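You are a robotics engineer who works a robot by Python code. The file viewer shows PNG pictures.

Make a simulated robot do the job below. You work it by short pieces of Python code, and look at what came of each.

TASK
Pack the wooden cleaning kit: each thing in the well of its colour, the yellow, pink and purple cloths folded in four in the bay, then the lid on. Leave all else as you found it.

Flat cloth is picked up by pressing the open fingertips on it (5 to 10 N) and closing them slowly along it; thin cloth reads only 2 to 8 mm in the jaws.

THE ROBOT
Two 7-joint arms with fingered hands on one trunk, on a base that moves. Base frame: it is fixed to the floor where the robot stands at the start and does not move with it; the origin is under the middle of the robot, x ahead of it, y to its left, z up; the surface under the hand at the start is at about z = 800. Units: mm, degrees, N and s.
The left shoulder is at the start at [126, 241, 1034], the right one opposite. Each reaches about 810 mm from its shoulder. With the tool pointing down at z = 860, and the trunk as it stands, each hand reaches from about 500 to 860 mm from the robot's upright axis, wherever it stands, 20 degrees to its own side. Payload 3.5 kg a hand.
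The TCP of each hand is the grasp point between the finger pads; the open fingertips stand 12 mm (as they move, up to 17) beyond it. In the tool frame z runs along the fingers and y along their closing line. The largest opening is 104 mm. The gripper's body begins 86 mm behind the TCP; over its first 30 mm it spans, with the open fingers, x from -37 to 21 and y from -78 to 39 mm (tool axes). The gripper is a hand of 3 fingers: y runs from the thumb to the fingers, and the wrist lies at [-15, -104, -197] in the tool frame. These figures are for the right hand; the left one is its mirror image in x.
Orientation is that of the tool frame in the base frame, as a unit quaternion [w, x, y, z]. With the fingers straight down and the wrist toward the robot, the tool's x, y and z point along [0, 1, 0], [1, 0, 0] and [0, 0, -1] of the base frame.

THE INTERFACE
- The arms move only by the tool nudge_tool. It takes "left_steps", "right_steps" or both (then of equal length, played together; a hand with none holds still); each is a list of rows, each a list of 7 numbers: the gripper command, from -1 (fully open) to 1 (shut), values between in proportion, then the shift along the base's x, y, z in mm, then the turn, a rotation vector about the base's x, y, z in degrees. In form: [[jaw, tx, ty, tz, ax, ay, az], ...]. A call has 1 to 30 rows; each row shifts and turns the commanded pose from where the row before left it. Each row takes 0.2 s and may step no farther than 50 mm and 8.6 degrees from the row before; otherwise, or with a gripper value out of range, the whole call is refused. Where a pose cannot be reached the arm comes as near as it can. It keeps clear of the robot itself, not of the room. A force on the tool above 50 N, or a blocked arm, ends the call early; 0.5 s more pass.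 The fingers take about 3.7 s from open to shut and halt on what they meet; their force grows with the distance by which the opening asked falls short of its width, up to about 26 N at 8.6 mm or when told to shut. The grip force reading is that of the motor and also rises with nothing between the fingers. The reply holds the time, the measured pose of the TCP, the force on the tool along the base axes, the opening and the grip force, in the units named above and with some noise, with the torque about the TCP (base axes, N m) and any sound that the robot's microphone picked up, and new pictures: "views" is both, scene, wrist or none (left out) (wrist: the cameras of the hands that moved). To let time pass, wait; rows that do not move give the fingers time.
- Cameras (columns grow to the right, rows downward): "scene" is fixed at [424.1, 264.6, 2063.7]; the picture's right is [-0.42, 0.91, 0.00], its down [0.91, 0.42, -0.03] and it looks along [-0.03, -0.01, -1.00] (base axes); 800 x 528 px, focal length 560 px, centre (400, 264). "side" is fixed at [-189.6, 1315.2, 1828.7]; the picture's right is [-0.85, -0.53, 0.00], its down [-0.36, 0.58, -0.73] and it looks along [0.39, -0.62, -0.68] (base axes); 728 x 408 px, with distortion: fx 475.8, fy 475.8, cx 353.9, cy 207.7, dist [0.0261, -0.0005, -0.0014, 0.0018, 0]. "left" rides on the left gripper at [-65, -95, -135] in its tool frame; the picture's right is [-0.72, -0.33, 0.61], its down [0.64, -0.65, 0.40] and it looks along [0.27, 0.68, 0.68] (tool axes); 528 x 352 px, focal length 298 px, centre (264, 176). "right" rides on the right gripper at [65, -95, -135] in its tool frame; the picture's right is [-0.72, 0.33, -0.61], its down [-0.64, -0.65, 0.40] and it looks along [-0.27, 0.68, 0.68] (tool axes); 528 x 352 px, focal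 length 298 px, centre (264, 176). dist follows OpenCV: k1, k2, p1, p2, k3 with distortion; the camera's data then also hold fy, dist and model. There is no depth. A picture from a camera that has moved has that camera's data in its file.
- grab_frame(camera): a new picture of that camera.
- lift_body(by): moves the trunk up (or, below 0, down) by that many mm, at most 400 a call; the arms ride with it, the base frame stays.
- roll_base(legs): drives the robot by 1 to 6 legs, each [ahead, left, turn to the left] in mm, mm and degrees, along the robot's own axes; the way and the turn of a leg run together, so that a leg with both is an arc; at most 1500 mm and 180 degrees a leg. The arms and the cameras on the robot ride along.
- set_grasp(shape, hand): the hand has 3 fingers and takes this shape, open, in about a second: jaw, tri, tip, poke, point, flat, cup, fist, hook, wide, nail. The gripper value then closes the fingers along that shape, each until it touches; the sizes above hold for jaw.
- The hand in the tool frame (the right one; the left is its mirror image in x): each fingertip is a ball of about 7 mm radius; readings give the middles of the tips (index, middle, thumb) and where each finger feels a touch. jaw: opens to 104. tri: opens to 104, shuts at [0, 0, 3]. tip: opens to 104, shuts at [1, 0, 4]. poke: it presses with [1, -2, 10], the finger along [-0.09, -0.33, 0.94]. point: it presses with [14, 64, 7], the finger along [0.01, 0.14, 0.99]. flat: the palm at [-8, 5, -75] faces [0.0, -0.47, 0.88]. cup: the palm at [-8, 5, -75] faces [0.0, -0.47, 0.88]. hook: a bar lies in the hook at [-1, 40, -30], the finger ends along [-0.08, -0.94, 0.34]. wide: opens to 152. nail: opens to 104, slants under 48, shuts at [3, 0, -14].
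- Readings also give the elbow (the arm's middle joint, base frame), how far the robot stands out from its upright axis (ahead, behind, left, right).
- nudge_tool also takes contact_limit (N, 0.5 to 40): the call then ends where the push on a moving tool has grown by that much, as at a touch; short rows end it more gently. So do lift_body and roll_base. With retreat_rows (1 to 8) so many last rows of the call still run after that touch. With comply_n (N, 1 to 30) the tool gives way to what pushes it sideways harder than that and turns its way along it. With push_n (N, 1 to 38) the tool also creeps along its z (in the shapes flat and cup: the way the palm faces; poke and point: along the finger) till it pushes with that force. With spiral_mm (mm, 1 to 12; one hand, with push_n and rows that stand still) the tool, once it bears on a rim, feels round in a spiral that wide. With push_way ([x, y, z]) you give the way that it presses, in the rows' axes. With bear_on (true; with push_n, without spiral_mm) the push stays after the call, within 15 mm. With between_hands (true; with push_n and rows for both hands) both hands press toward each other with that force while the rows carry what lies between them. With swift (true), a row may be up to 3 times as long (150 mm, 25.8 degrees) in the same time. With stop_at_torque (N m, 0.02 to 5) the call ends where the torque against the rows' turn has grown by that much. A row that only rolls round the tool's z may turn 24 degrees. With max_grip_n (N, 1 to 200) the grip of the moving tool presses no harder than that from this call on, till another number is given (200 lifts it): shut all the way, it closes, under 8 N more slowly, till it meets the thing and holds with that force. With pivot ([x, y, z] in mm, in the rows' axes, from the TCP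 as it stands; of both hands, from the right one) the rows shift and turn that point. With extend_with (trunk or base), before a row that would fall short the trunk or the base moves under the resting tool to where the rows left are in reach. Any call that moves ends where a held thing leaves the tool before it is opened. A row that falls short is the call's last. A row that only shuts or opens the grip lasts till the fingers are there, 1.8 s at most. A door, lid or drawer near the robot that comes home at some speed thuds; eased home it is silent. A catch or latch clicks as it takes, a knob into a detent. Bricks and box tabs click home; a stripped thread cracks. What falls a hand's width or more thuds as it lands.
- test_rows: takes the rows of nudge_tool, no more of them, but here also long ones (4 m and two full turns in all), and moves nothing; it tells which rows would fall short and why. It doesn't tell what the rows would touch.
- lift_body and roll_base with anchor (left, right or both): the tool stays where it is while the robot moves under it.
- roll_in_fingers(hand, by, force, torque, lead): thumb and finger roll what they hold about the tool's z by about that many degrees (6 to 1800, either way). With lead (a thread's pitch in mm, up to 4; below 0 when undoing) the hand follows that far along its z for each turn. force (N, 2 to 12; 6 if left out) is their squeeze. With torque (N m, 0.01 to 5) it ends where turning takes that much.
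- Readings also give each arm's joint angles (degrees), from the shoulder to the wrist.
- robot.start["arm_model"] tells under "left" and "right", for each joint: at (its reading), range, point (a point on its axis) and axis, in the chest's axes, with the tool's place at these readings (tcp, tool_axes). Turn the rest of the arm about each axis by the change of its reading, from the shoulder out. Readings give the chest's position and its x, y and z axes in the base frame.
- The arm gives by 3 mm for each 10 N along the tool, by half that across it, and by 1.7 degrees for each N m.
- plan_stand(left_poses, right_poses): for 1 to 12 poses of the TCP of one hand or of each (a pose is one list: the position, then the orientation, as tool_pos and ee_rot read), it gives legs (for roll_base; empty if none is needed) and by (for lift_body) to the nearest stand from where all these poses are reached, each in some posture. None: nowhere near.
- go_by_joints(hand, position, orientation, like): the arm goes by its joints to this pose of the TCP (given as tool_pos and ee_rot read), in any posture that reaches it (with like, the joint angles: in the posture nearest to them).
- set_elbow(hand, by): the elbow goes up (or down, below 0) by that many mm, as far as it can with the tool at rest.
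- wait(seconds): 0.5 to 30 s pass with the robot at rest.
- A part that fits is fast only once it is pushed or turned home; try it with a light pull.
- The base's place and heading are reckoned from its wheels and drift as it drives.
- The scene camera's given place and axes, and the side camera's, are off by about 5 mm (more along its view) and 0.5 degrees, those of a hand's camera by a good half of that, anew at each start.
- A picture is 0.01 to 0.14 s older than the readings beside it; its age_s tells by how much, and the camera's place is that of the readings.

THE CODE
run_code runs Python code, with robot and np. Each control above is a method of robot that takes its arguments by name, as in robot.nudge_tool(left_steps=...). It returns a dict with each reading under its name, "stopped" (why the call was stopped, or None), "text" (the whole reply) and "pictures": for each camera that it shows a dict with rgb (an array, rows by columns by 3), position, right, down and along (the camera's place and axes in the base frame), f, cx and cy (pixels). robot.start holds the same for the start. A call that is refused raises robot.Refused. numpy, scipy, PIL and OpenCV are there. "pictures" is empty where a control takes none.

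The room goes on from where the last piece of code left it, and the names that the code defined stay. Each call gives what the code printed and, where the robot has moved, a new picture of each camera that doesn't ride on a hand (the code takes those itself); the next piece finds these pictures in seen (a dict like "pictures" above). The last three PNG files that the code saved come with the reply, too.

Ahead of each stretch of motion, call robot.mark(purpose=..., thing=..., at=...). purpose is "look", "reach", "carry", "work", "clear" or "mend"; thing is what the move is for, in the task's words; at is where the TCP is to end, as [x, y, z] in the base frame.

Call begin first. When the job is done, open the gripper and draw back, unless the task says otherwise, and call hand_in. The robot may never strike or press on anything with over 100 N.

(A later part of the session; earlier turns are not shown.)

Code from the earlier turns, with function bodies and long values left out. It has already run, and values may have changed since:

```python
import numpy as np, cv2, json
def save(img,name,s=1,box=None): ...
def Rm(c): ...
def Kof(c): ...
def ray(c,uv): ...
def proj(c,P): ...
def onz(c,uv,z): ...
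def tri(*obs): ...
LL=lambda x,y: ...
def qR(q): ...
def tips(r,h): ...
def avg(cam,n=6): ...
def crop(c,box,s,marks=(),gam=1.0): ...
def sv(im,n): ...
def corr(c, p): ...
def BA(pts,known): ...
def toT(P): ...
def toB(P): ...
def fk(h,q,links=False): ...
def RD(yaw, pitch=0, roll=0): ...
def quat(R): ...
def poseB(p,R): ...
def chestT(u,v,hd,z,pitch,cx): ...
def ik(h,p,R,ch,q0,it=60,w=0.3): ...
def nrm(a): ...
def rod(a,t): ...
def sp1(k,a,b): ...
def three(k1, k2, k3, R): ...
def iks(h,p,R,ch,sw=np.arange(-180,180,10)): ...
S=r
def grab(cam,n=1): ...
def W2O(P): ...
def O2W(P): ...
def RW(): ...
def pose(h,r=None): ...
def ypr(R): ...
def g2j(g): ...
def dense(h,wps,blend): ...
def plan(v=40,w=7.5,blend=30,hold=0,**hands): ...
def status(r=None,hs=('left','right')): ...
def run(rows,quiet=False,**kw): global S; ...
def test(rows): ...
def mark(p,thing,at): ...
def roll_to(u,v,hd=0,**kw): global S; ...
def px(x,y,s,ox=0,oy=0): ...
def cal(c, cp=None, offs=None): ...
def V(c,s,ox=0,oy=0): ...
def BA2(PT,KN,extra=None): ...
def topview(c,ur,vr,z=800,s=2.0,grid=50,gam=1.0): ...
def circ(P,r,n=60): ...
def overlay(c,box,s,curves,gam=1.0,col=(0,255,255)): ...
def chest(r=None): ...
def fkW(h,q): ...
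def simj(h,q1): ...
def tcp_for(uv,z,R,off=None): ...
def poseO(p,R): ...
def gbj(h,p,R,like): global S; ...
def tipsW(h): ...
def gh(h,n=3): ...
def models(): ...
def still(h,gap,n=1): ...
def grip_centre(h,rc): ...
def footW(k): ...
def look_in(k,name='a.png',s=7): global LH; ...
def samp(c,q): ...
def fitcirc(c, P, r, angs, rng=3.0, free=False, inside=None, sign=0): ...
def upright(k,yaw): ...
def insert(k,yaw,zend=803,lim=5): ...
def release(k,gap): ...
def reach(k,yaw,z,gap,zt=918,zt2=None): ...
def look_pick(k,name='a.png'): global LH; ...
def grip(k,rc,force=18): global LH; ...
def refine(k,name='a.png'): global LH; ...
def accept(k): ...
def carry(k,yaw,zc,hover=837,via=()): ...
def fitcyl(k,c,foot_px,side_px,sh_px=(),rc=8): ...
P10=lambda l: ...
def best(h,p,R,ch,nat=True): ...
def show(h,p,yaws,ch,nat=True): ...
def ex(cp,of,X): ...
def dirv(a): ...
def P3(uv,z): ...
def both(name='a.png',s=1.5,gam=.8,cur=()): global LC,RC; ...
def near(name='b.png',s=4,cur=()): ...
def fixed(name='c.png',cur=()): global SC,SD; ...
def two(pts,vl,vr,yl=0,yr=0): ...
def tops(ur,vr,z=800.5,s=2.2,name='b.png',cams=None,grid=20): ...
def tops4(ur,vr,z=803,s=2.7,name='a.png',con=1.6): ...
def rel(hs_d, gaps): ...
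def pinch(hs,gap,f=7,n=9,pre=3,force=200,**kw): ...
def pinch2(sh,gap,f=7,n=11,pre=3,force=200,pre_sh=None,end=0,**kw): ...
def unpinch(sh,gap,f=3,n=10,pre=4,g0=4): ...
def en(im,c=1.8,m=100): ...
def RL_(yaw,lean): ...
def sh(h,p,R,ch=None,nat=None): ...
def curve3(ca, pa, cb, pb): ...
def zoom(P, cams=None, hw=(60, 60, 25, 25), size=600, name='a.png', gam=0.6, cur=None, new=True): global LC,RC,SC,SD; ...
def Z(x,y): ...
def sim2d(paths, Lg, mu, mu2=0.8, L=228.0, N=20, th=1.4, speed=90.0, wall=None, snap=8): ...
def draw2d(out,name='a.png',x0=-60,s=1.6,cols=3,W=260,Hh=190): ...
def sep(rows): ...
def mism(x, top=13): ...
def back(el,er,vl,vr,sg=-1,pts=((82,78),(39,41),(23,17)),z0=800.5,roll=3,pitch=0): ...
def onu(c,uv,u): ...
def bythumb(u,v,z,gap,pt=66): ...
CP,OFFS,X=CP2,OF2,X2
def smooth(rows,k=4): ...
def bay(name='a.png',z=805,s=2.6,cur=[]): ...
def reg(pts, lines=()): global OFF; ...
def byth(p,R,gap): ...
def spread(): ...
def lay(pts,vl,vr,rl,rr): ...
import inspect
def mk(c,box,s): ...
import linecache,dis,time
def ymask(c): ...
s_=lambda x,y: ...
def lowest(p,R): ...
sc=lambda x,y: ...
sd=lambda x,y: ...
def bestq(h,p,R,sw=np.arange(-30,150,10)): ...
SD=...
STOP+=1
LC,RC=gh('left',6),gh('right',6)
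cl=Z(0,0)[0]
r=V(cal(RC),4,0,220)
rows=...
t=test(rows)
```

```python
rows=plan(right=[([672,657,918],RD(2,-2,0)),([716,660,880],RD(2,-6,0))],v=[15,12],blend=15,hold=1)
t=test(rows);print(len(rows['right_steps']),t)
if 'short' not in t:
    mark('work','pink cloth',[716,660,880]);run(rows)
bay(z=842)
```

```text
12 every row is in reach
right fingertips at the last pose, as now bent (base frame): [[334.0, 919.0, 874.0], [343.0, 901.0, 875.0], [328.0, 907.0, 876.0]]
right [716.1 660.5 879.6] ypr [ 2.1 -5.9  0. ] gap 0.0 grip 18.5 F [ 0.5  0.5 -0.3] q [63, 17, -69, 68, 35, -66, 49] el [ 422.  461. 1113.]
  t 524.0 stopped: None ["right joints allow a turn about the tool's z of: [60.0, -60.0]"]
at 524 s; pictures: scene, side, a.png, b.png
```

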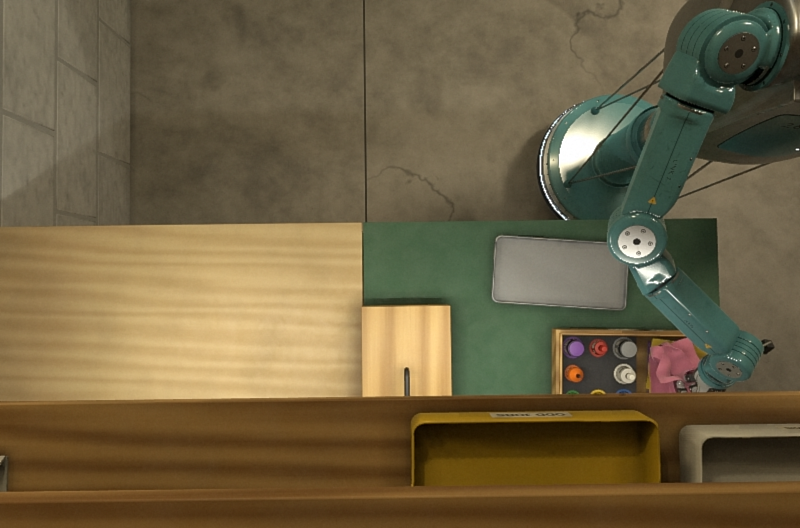

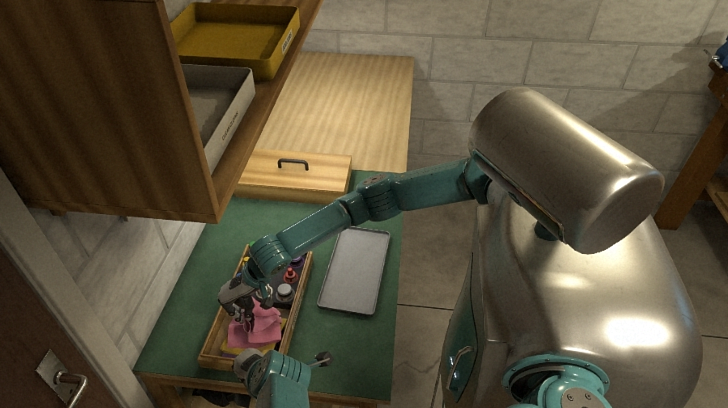

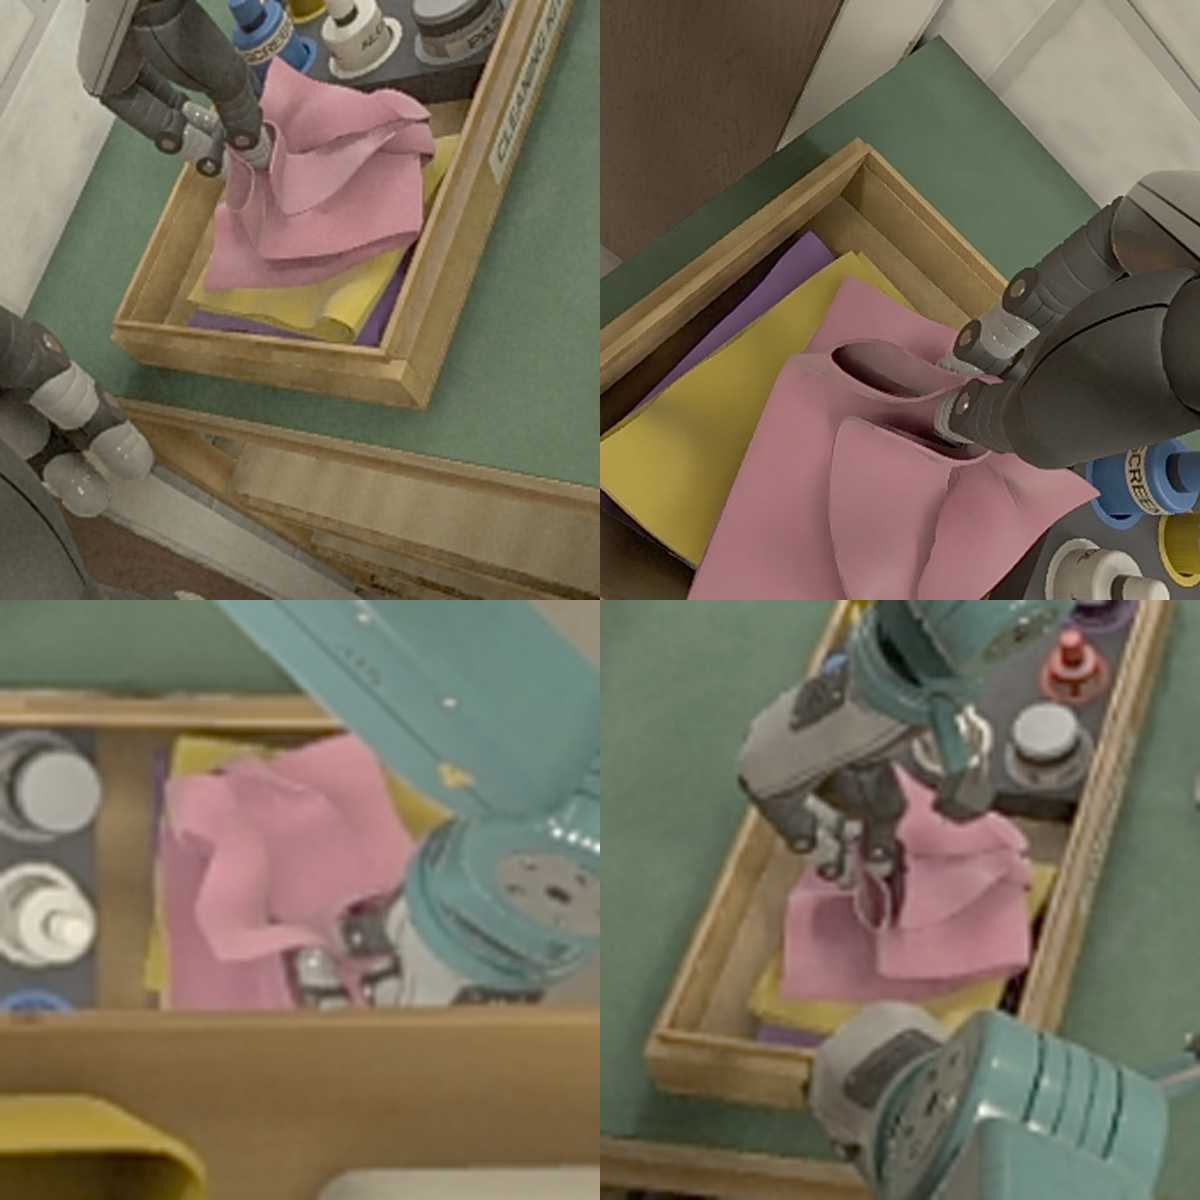

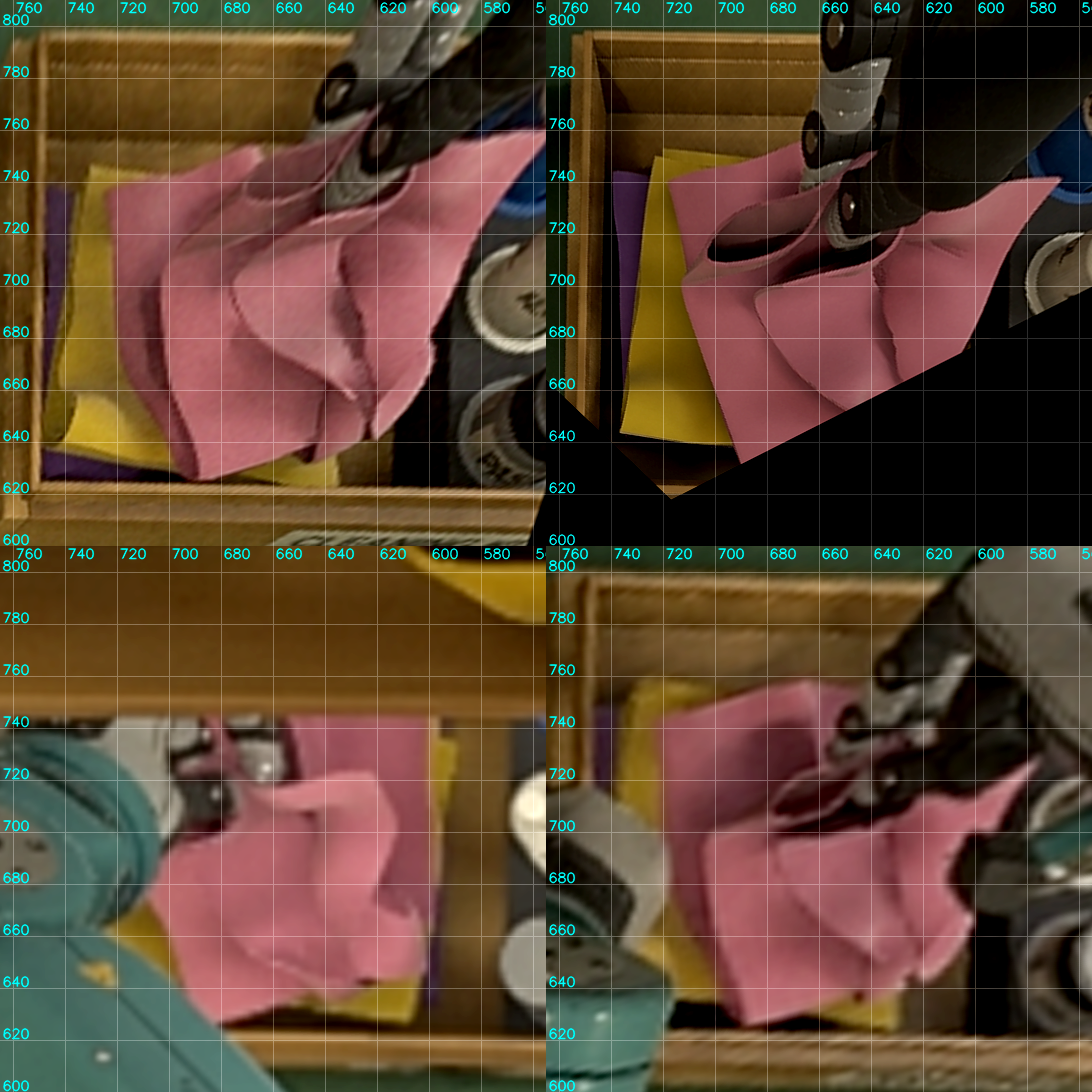

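```python
rows=smooth(plan(right=[([712,659,960],RD(2,0,0)),([728,658,1060],RD(4,10,0)),([730,660,1105],RD(4,14,0)),([610,700,1122],RD(0,4,0))],v=[20,20,16,22],blend=18),3)
t=test(rows);print(len(rows['right_steps']),t)
if 'short' not in t:
    mark('mend','pink cloth',[610,700,1122]);run(rows)
time.sleep(1)
zoom([650,690,920],hw=(150,176,70,70),size=600,cur=[])
```

```text
21 every row is in reach
right fingertips at the last pose, as now bent (base frame): [[222.0, 906.0, 1117.0], [231.0, 888.0, 1118.0], [216.0, 894.0, 1118.0]]
right [ 610.2  699.8 1121.7] ypr [ 0.2  3.9 -0. ] gap 0.0 grip 18.5 F [ 0.8 -0.2  0.3] q [82, 23, -65, 113, 44, -104, 72] el [ 447.  429. 1207.]
  t 528.5 stopped: None ["right joints allow a turn about the tool's z of: [120.0, -210.0]"]
at 530 s; pictures: scene, side, a.png
```

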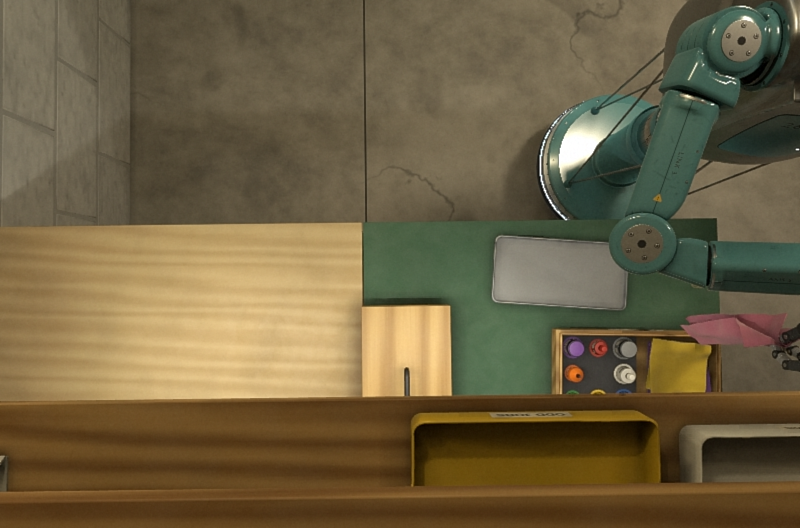

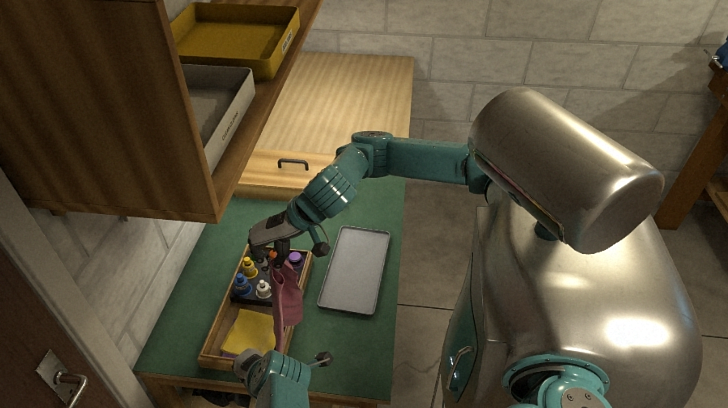

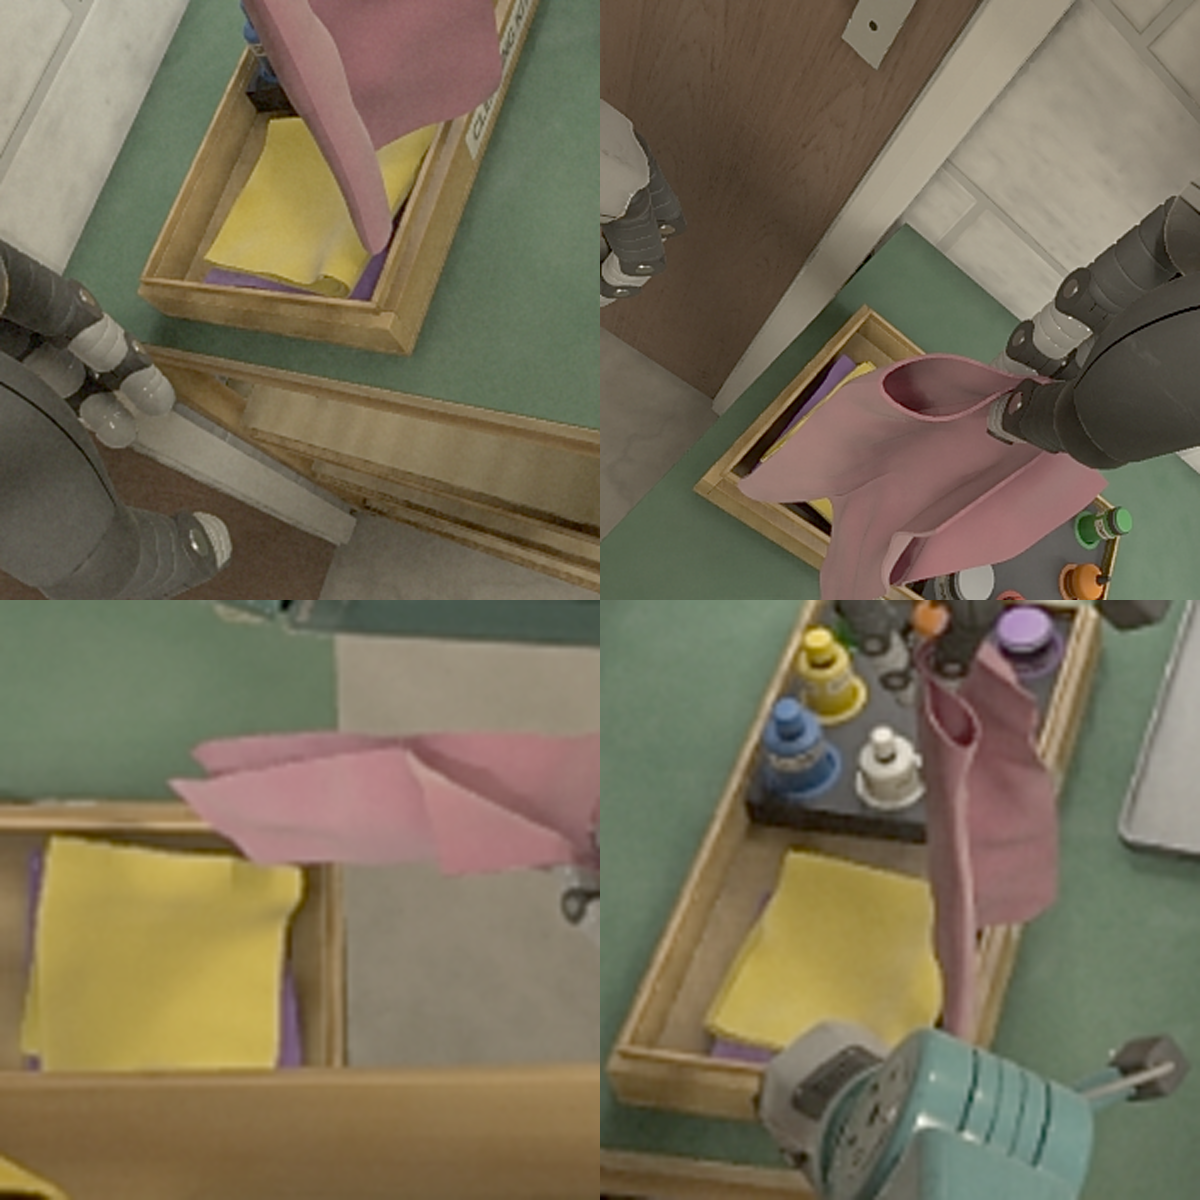

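```python
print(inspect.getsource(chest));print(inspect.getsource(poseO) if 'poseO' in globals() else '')
c0=chest();print(c0[0],ypr(c0[1]) if False else '')
x,y,th=S['robot x, y, heading'];b0=O2W([x,y,0]);print('base',b0)
def chat(u,v,dz=0): return (c0[0]+np.array([u-b0[0],v-b0[1],dz]),c0[1])
def bq(h,p,R,ch,sw=np.arange(-30,130,10)):
    a=[o for o in iks(h,np.array(p,float),R,ch,sw)]
    if not a: return None
    b=max(a,key=lambda x:x[0]);return int(b[0]),int(b[1]),b[2].round().astype(int).tolist(),b[3].round().astype(int).tolist()
for bu in(-40,-100,-160):
    ch=chat(bu,665)
    for pt in(50,62):
        R=RD(25,pt);p=np.array([356,618,808.]);print(bu,pt,'scoop',bq('right',p,R,ch),'wrist',(p+R@[-15,-104,-197]).round(),'cam',(p+R@[65,-95,-135]).round())
    print('  hang',bq('right',[345,665,1022],RD(0,0),ch),'\n  end',bq('right',[562,665,820],RD(0,-5),ch))
```

```text
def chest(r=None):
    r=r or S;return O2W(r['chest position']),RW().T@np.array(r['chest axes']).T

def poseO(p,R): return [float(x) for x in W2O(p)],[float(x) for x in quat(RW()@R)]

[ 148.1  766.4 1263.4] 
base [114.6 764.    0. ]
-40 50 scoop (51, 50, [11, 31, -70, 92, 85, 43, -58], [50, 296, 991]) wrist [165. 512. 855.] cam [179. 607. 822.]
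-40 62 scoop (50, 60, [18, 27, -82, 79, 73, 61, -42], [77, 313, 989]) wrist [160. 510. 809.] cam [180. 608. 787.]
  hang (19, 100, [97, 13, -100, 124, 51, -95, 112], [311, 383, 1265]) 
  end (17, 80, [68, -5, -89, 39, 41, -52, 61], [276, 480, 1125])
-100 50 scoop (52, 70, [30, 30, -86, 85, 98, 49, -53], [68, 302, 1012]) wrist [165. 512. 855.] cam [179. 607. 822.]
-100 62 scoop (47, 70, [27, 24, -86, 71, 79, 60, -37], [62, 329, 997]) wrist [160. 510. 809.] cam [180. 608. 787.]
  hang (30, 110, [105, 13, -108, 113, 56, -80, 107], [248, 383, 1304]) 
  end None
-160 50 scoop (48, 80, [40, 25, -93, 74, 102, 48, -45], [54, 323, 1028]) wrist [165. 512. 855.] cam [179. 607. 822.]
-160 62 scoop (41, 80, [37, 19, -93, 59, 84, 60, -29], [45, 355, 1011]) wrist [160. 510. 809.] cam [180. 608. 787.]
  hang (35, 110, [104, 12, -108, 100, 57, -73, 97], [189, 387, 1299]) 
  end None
at 530 s; pictures: none, as the robot has not moved
```

```python
mark('mend','pink cloth',(465,601,1122))
roll_to(-30,665);STOP+=1;OFFS[STOP]=OFFS[STOP-1].copy();OFF=OFFS[STOP].copy()
LC,RC=gh('left',5),gh('right',5)
K=['box fl','box fl b','box bl','lip fl','lip bl','foam bl','table fl']
sv(mk(LC,(120,0,450,230),4),'a.png');sv(mk(RC,(0,40,330,290),4),'b.png')
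```

```text
base [-27.  669.1   0. ] -0.20974192358878518
left [458.3 777.9 974.5] ypr [-35.3   0.3  -0.2] gap 36.4 grip 0.0 F [ 1.4 -0.4  0.8] q [108, 38, -124, 112, 53, -36, 62] el [ 275. 1074. 1302.]
right [ 467.2  606.2 1121.8] ypr [ 0.6  3.8 -0.1] gap 0.0 grip 17.7 F [1.  0.2 0.1] q [82, 23, -65, 114, 44, -104, 72] el [ 307.  334. 1207.]
  t 531.6 stopped: None []
at 532 s; pictures: scene, side, a.png, b.png
```

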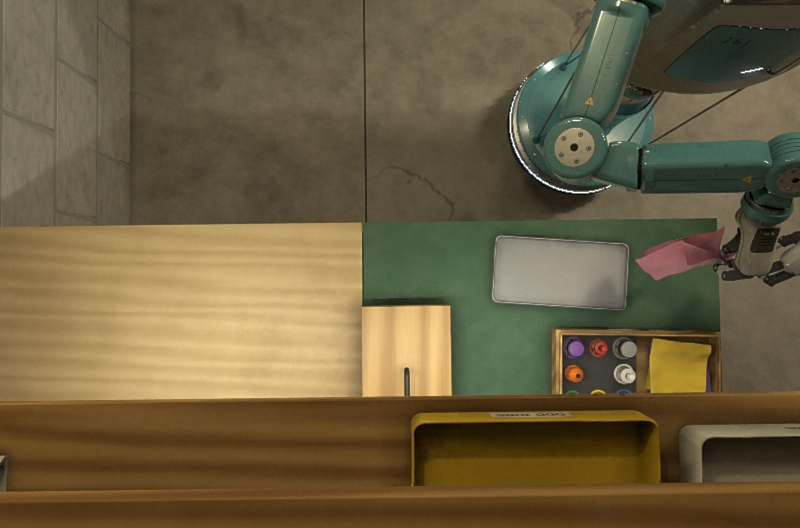

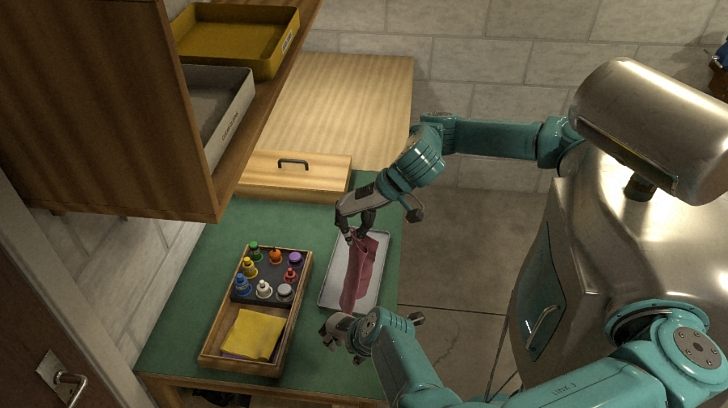

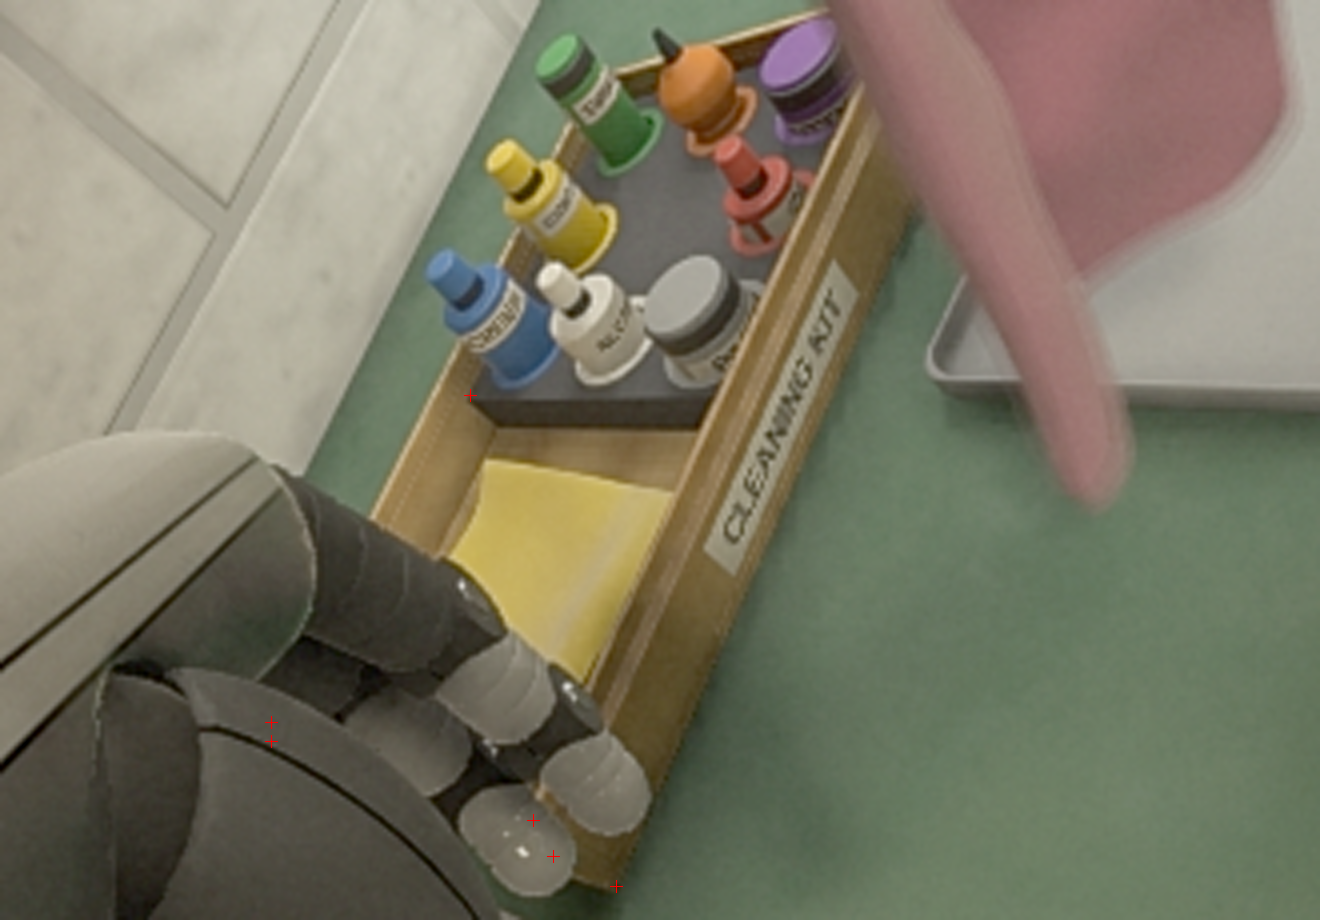

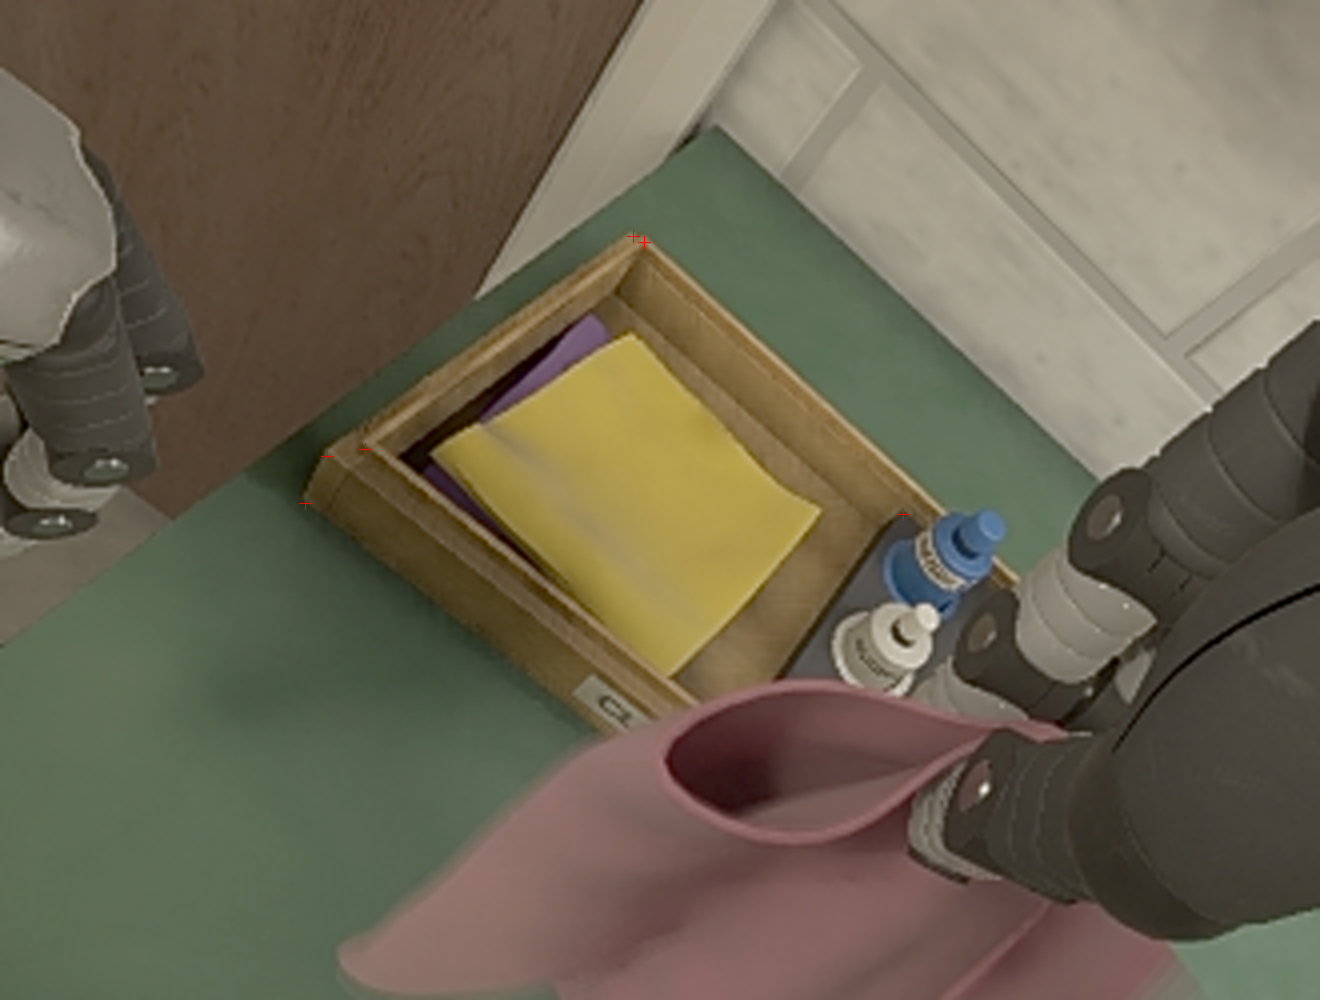

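```python
E=np.array([362,668,801.])
rows=smooth(plan(right=[([345,668,1090],RD(4,0,0)),([338,668,1034],RD(4,0,0))],left=[([430,820,940],RD(-38,14),38),([400,835,900],RD(-40,25),38)],v=[20,12],blend=20),3)
t=test(rows);print(len(rows['right_steps']),t)
if 'short' not in t:
    mark('mend','pink cloth',[338,668,1034]);run(rows)
    time.sleep(1.5);zoom([350,668,830],hw=(150,176,60,60),size=600,cur=[[[362,500,801],[362,777,801]]])
```

```text
15 every row is in reach
left fingertips at the last pose, as now bent (base frame): [[-2.0, 908.0, 907.0], [2.0, 925.0, 907.0], [-48.0, 925.0, 886.0]]
right fingertips at the last pose, as now bent (base frame): [[-5.0, 753.0, 1029.0], [4.0, 735.0, 1030.0], [-10.0, 739.0, 1030.0]]
right [ 337.4  667.5 1034.1] ypr [ 4.1 -0.1  0.1] gap 0.0 grip 18.1 F [0.1 0.6 0.4] q [93, 14, -95, 129, 50, -99, 108] el [ 323.  380. 1251.]
left [399.6 834.8 899.7] ypr [-39.7  24.7  -0.1] gap 36.4 grip 0.0 F [0.2 0.2 0.6] q [60, 65, -98, 120, -23, -22, 89] el [ 147. 1171. 1171.]
  t 537.8 stopped: None ["left joints allow a turn about the tool's z of: [280.0, -140.0]", "right joints allow a turn about the tool's z of: [70.0, -260.0]"]
at 539 s; pictures: scene, side, a.png
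```

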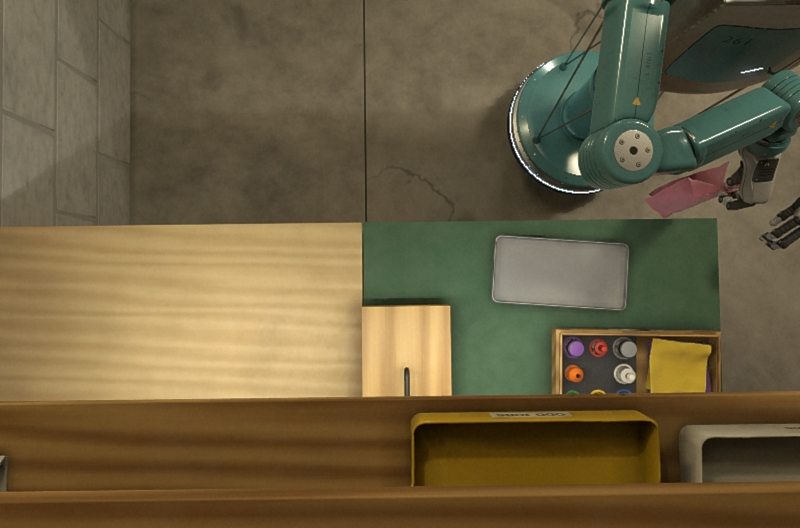

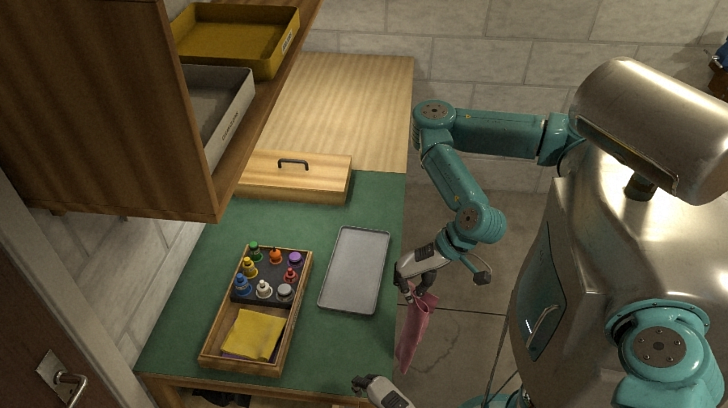

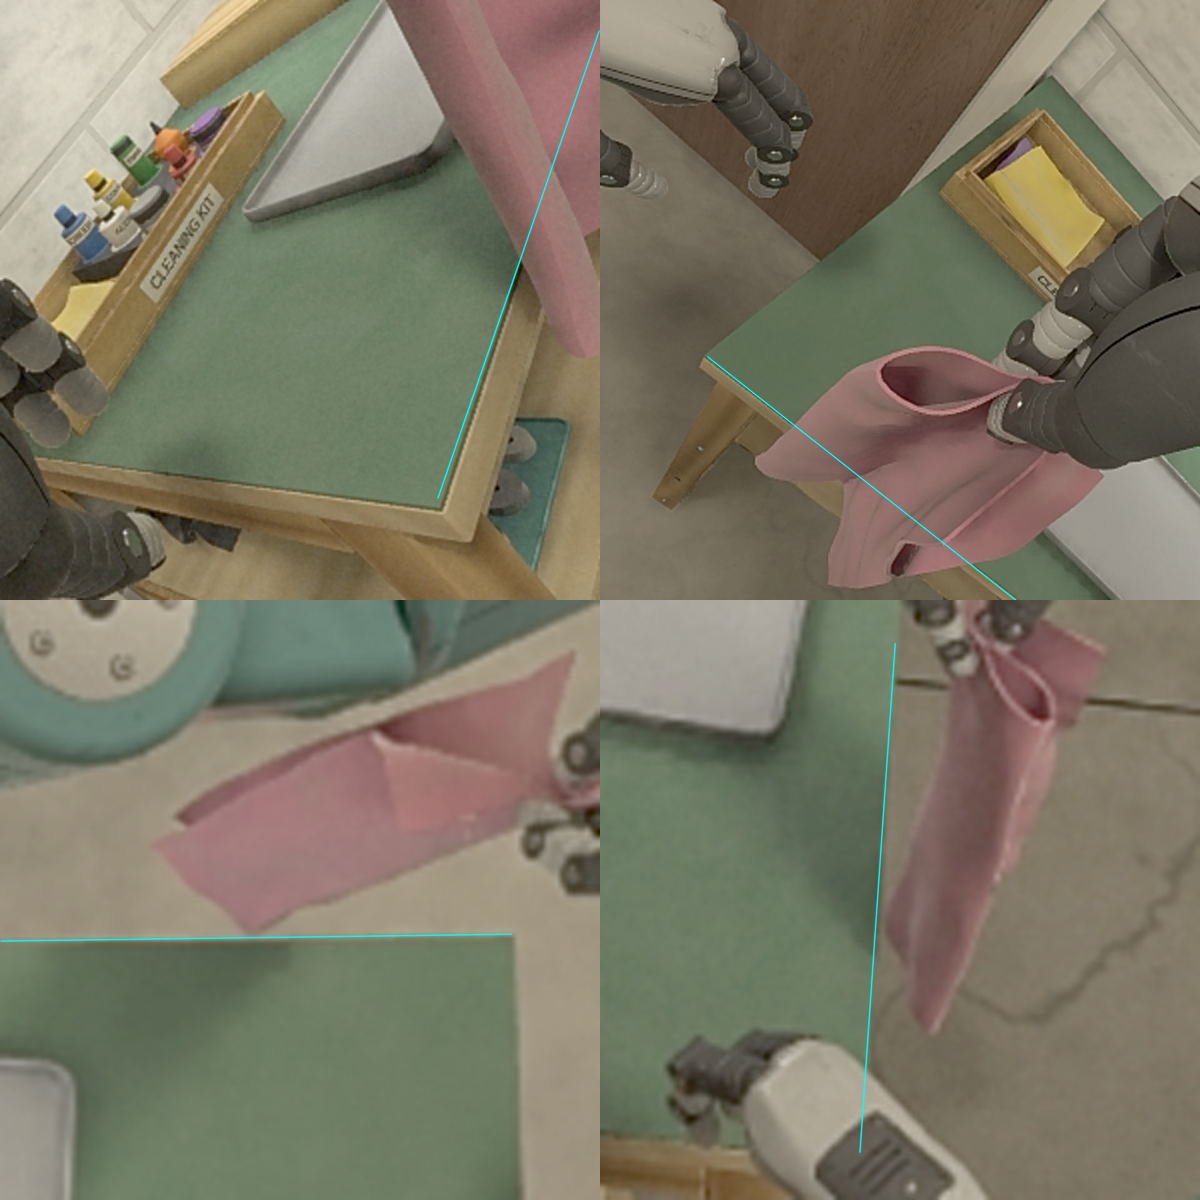

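```python
rows=smooth(plan(right=[([350,670,1022],RD(4,0,0)),([419,672,1012],RD(4,0,0)),([460,672,982],RD(4,0,0)),([488,672,946],RD(3,0,0)),([522,672,893],RD(2,0,0)),([550,672,834],RD(2,2,0))],v=[10,18,18,18,18,15],blend=12),3)
t=test(rows);print(len(rows['right_steps']),t)
if 'short' not in t:
    mark('mend','pink cloth',[550,672,834]);run(rows)
    zoom([455,668,810],hw=(176,176,70,70),size=600,cur=[]);tops4((310,600),(560,780),name='b.png',con=1.3,z=802,s=2)
```

```text
22 every row is in reach
right fingertips at the last pose, as now bent (base frame): [[182.0, 854.0, 829.0], [191.0, 836.0, 830.0], [177.0, 841.0, 830.0]]
right [549.8 671.7 834.4] ypr [ 2.1  1.8 -0.1] gap 0.0 grip 17.6 F [0.1 0.3 0.3] q [74, 3, -106, 62, 36, -54, 85] el [ 305.  439. 1148.]
  t 543.2 stopped: None ["right joints allow a turn about the tool's z of: [40.0, -40.0]"]
at 543 s; pictures: scene, side, a.png, b.png
```

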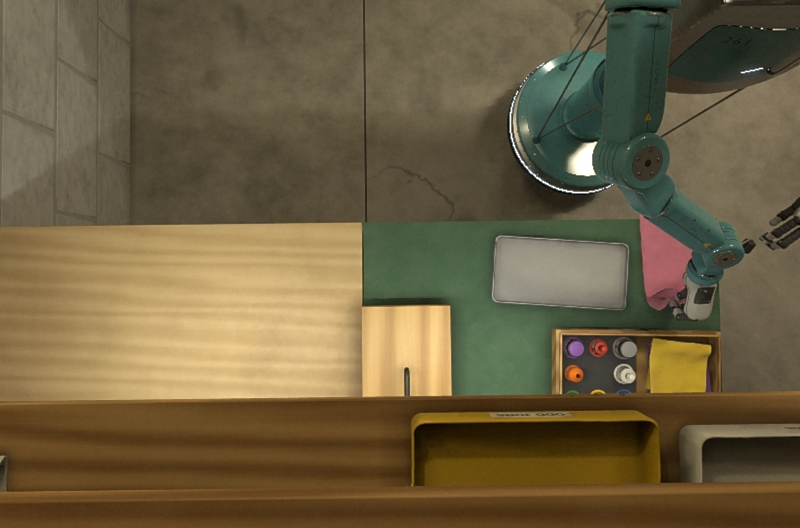

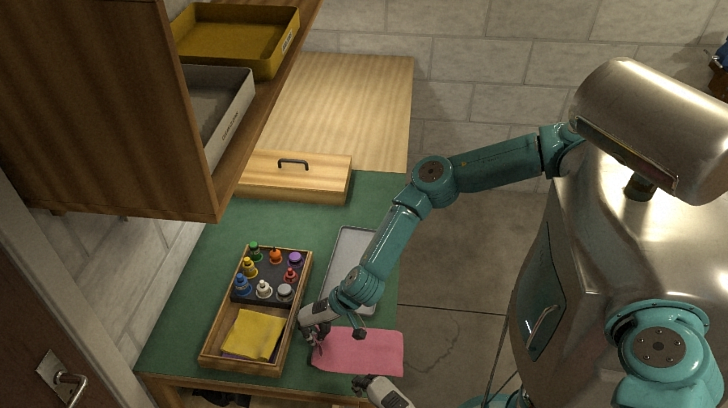

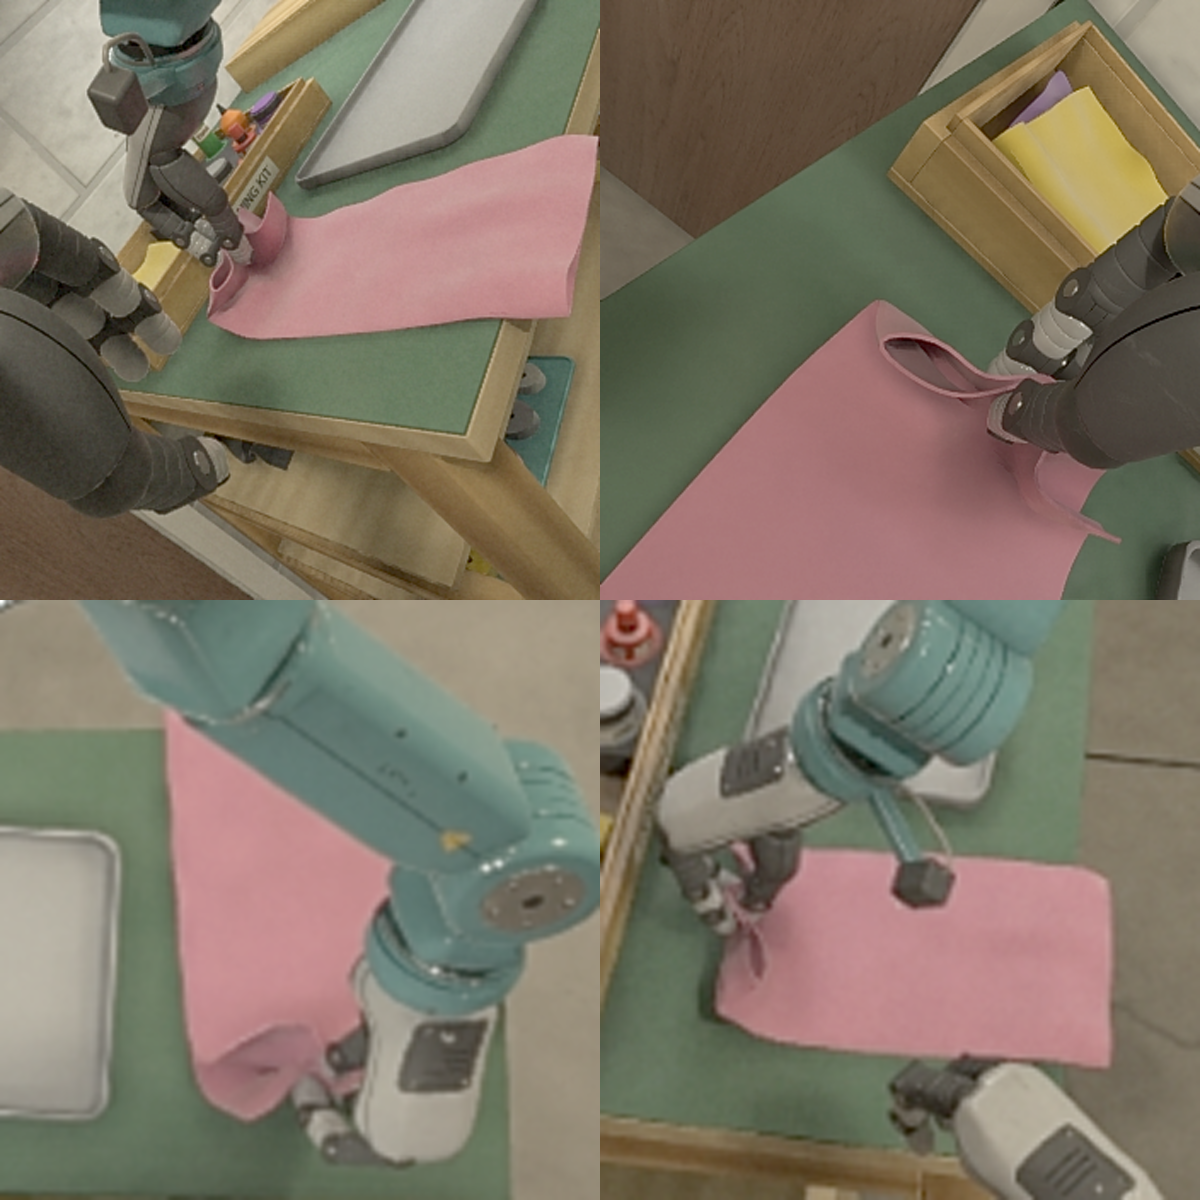

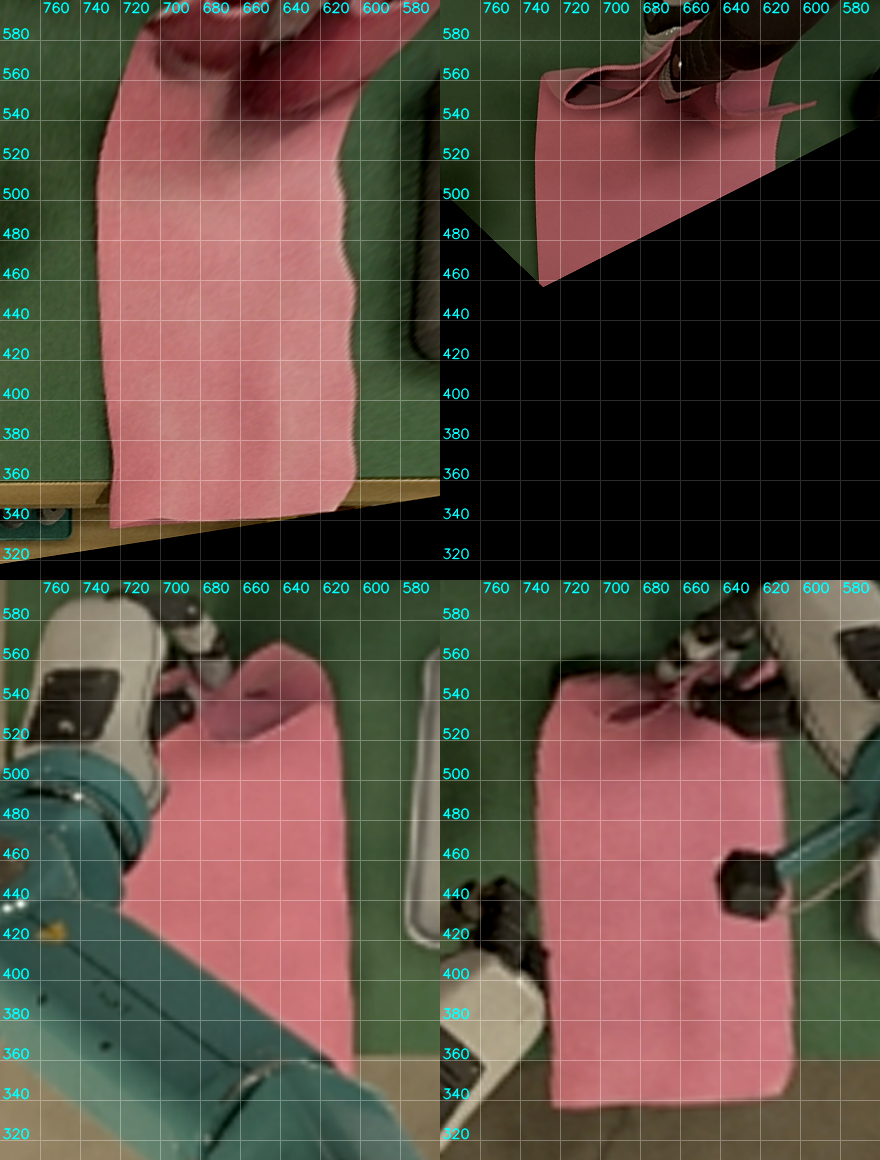

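```python
wp=[(np.array([562,673,821.]),RD(0,3),14),byth([555,656,813],RD(-14,8),14),byth([566,632,815],RD(-28,12),14),byth([560,628,850],RD(-22,16),20),(np.array([470,620,880.]),RD(5,28),40)]
rows=plan(right=wp,v=[3.5,8,9,12,22],w=6,blend=5,hold=0)
t=test(rows);print(len(rows['right_steps']),t)
if 'short' not in t:
    mark('mend','pink cloth',[470,620,880]);run(rows)
    zoom([455,668,810],hw=(176,176,70,70),size=600,cur=[]);tops4((310,600),(560,780),name='b.png',con=1.3,z=802,s=2)
```

```text
20 every row is in reach
right fingertips at the last pose, as now bent (base frame): [[136.0, 772.0, 877.0], [145.0, 754.0, 877.0], [132.0, 759.0, 873.0]]
right [470.3 620.2 879.2] ypr [ 4.9 28.3  0.3] gap 40.0 grip 0.0 F [1.5 0.5 1.6] q [67, 23, -110, 104, -12, -79, 108] el [ 273.  334. 1119.]
  t 547.8 stopped: None ["right joints allow a turn about the tool's z of: [110.0, -350.0]"]
at 548 s; pictures: scene, side, a.png, b.png
```

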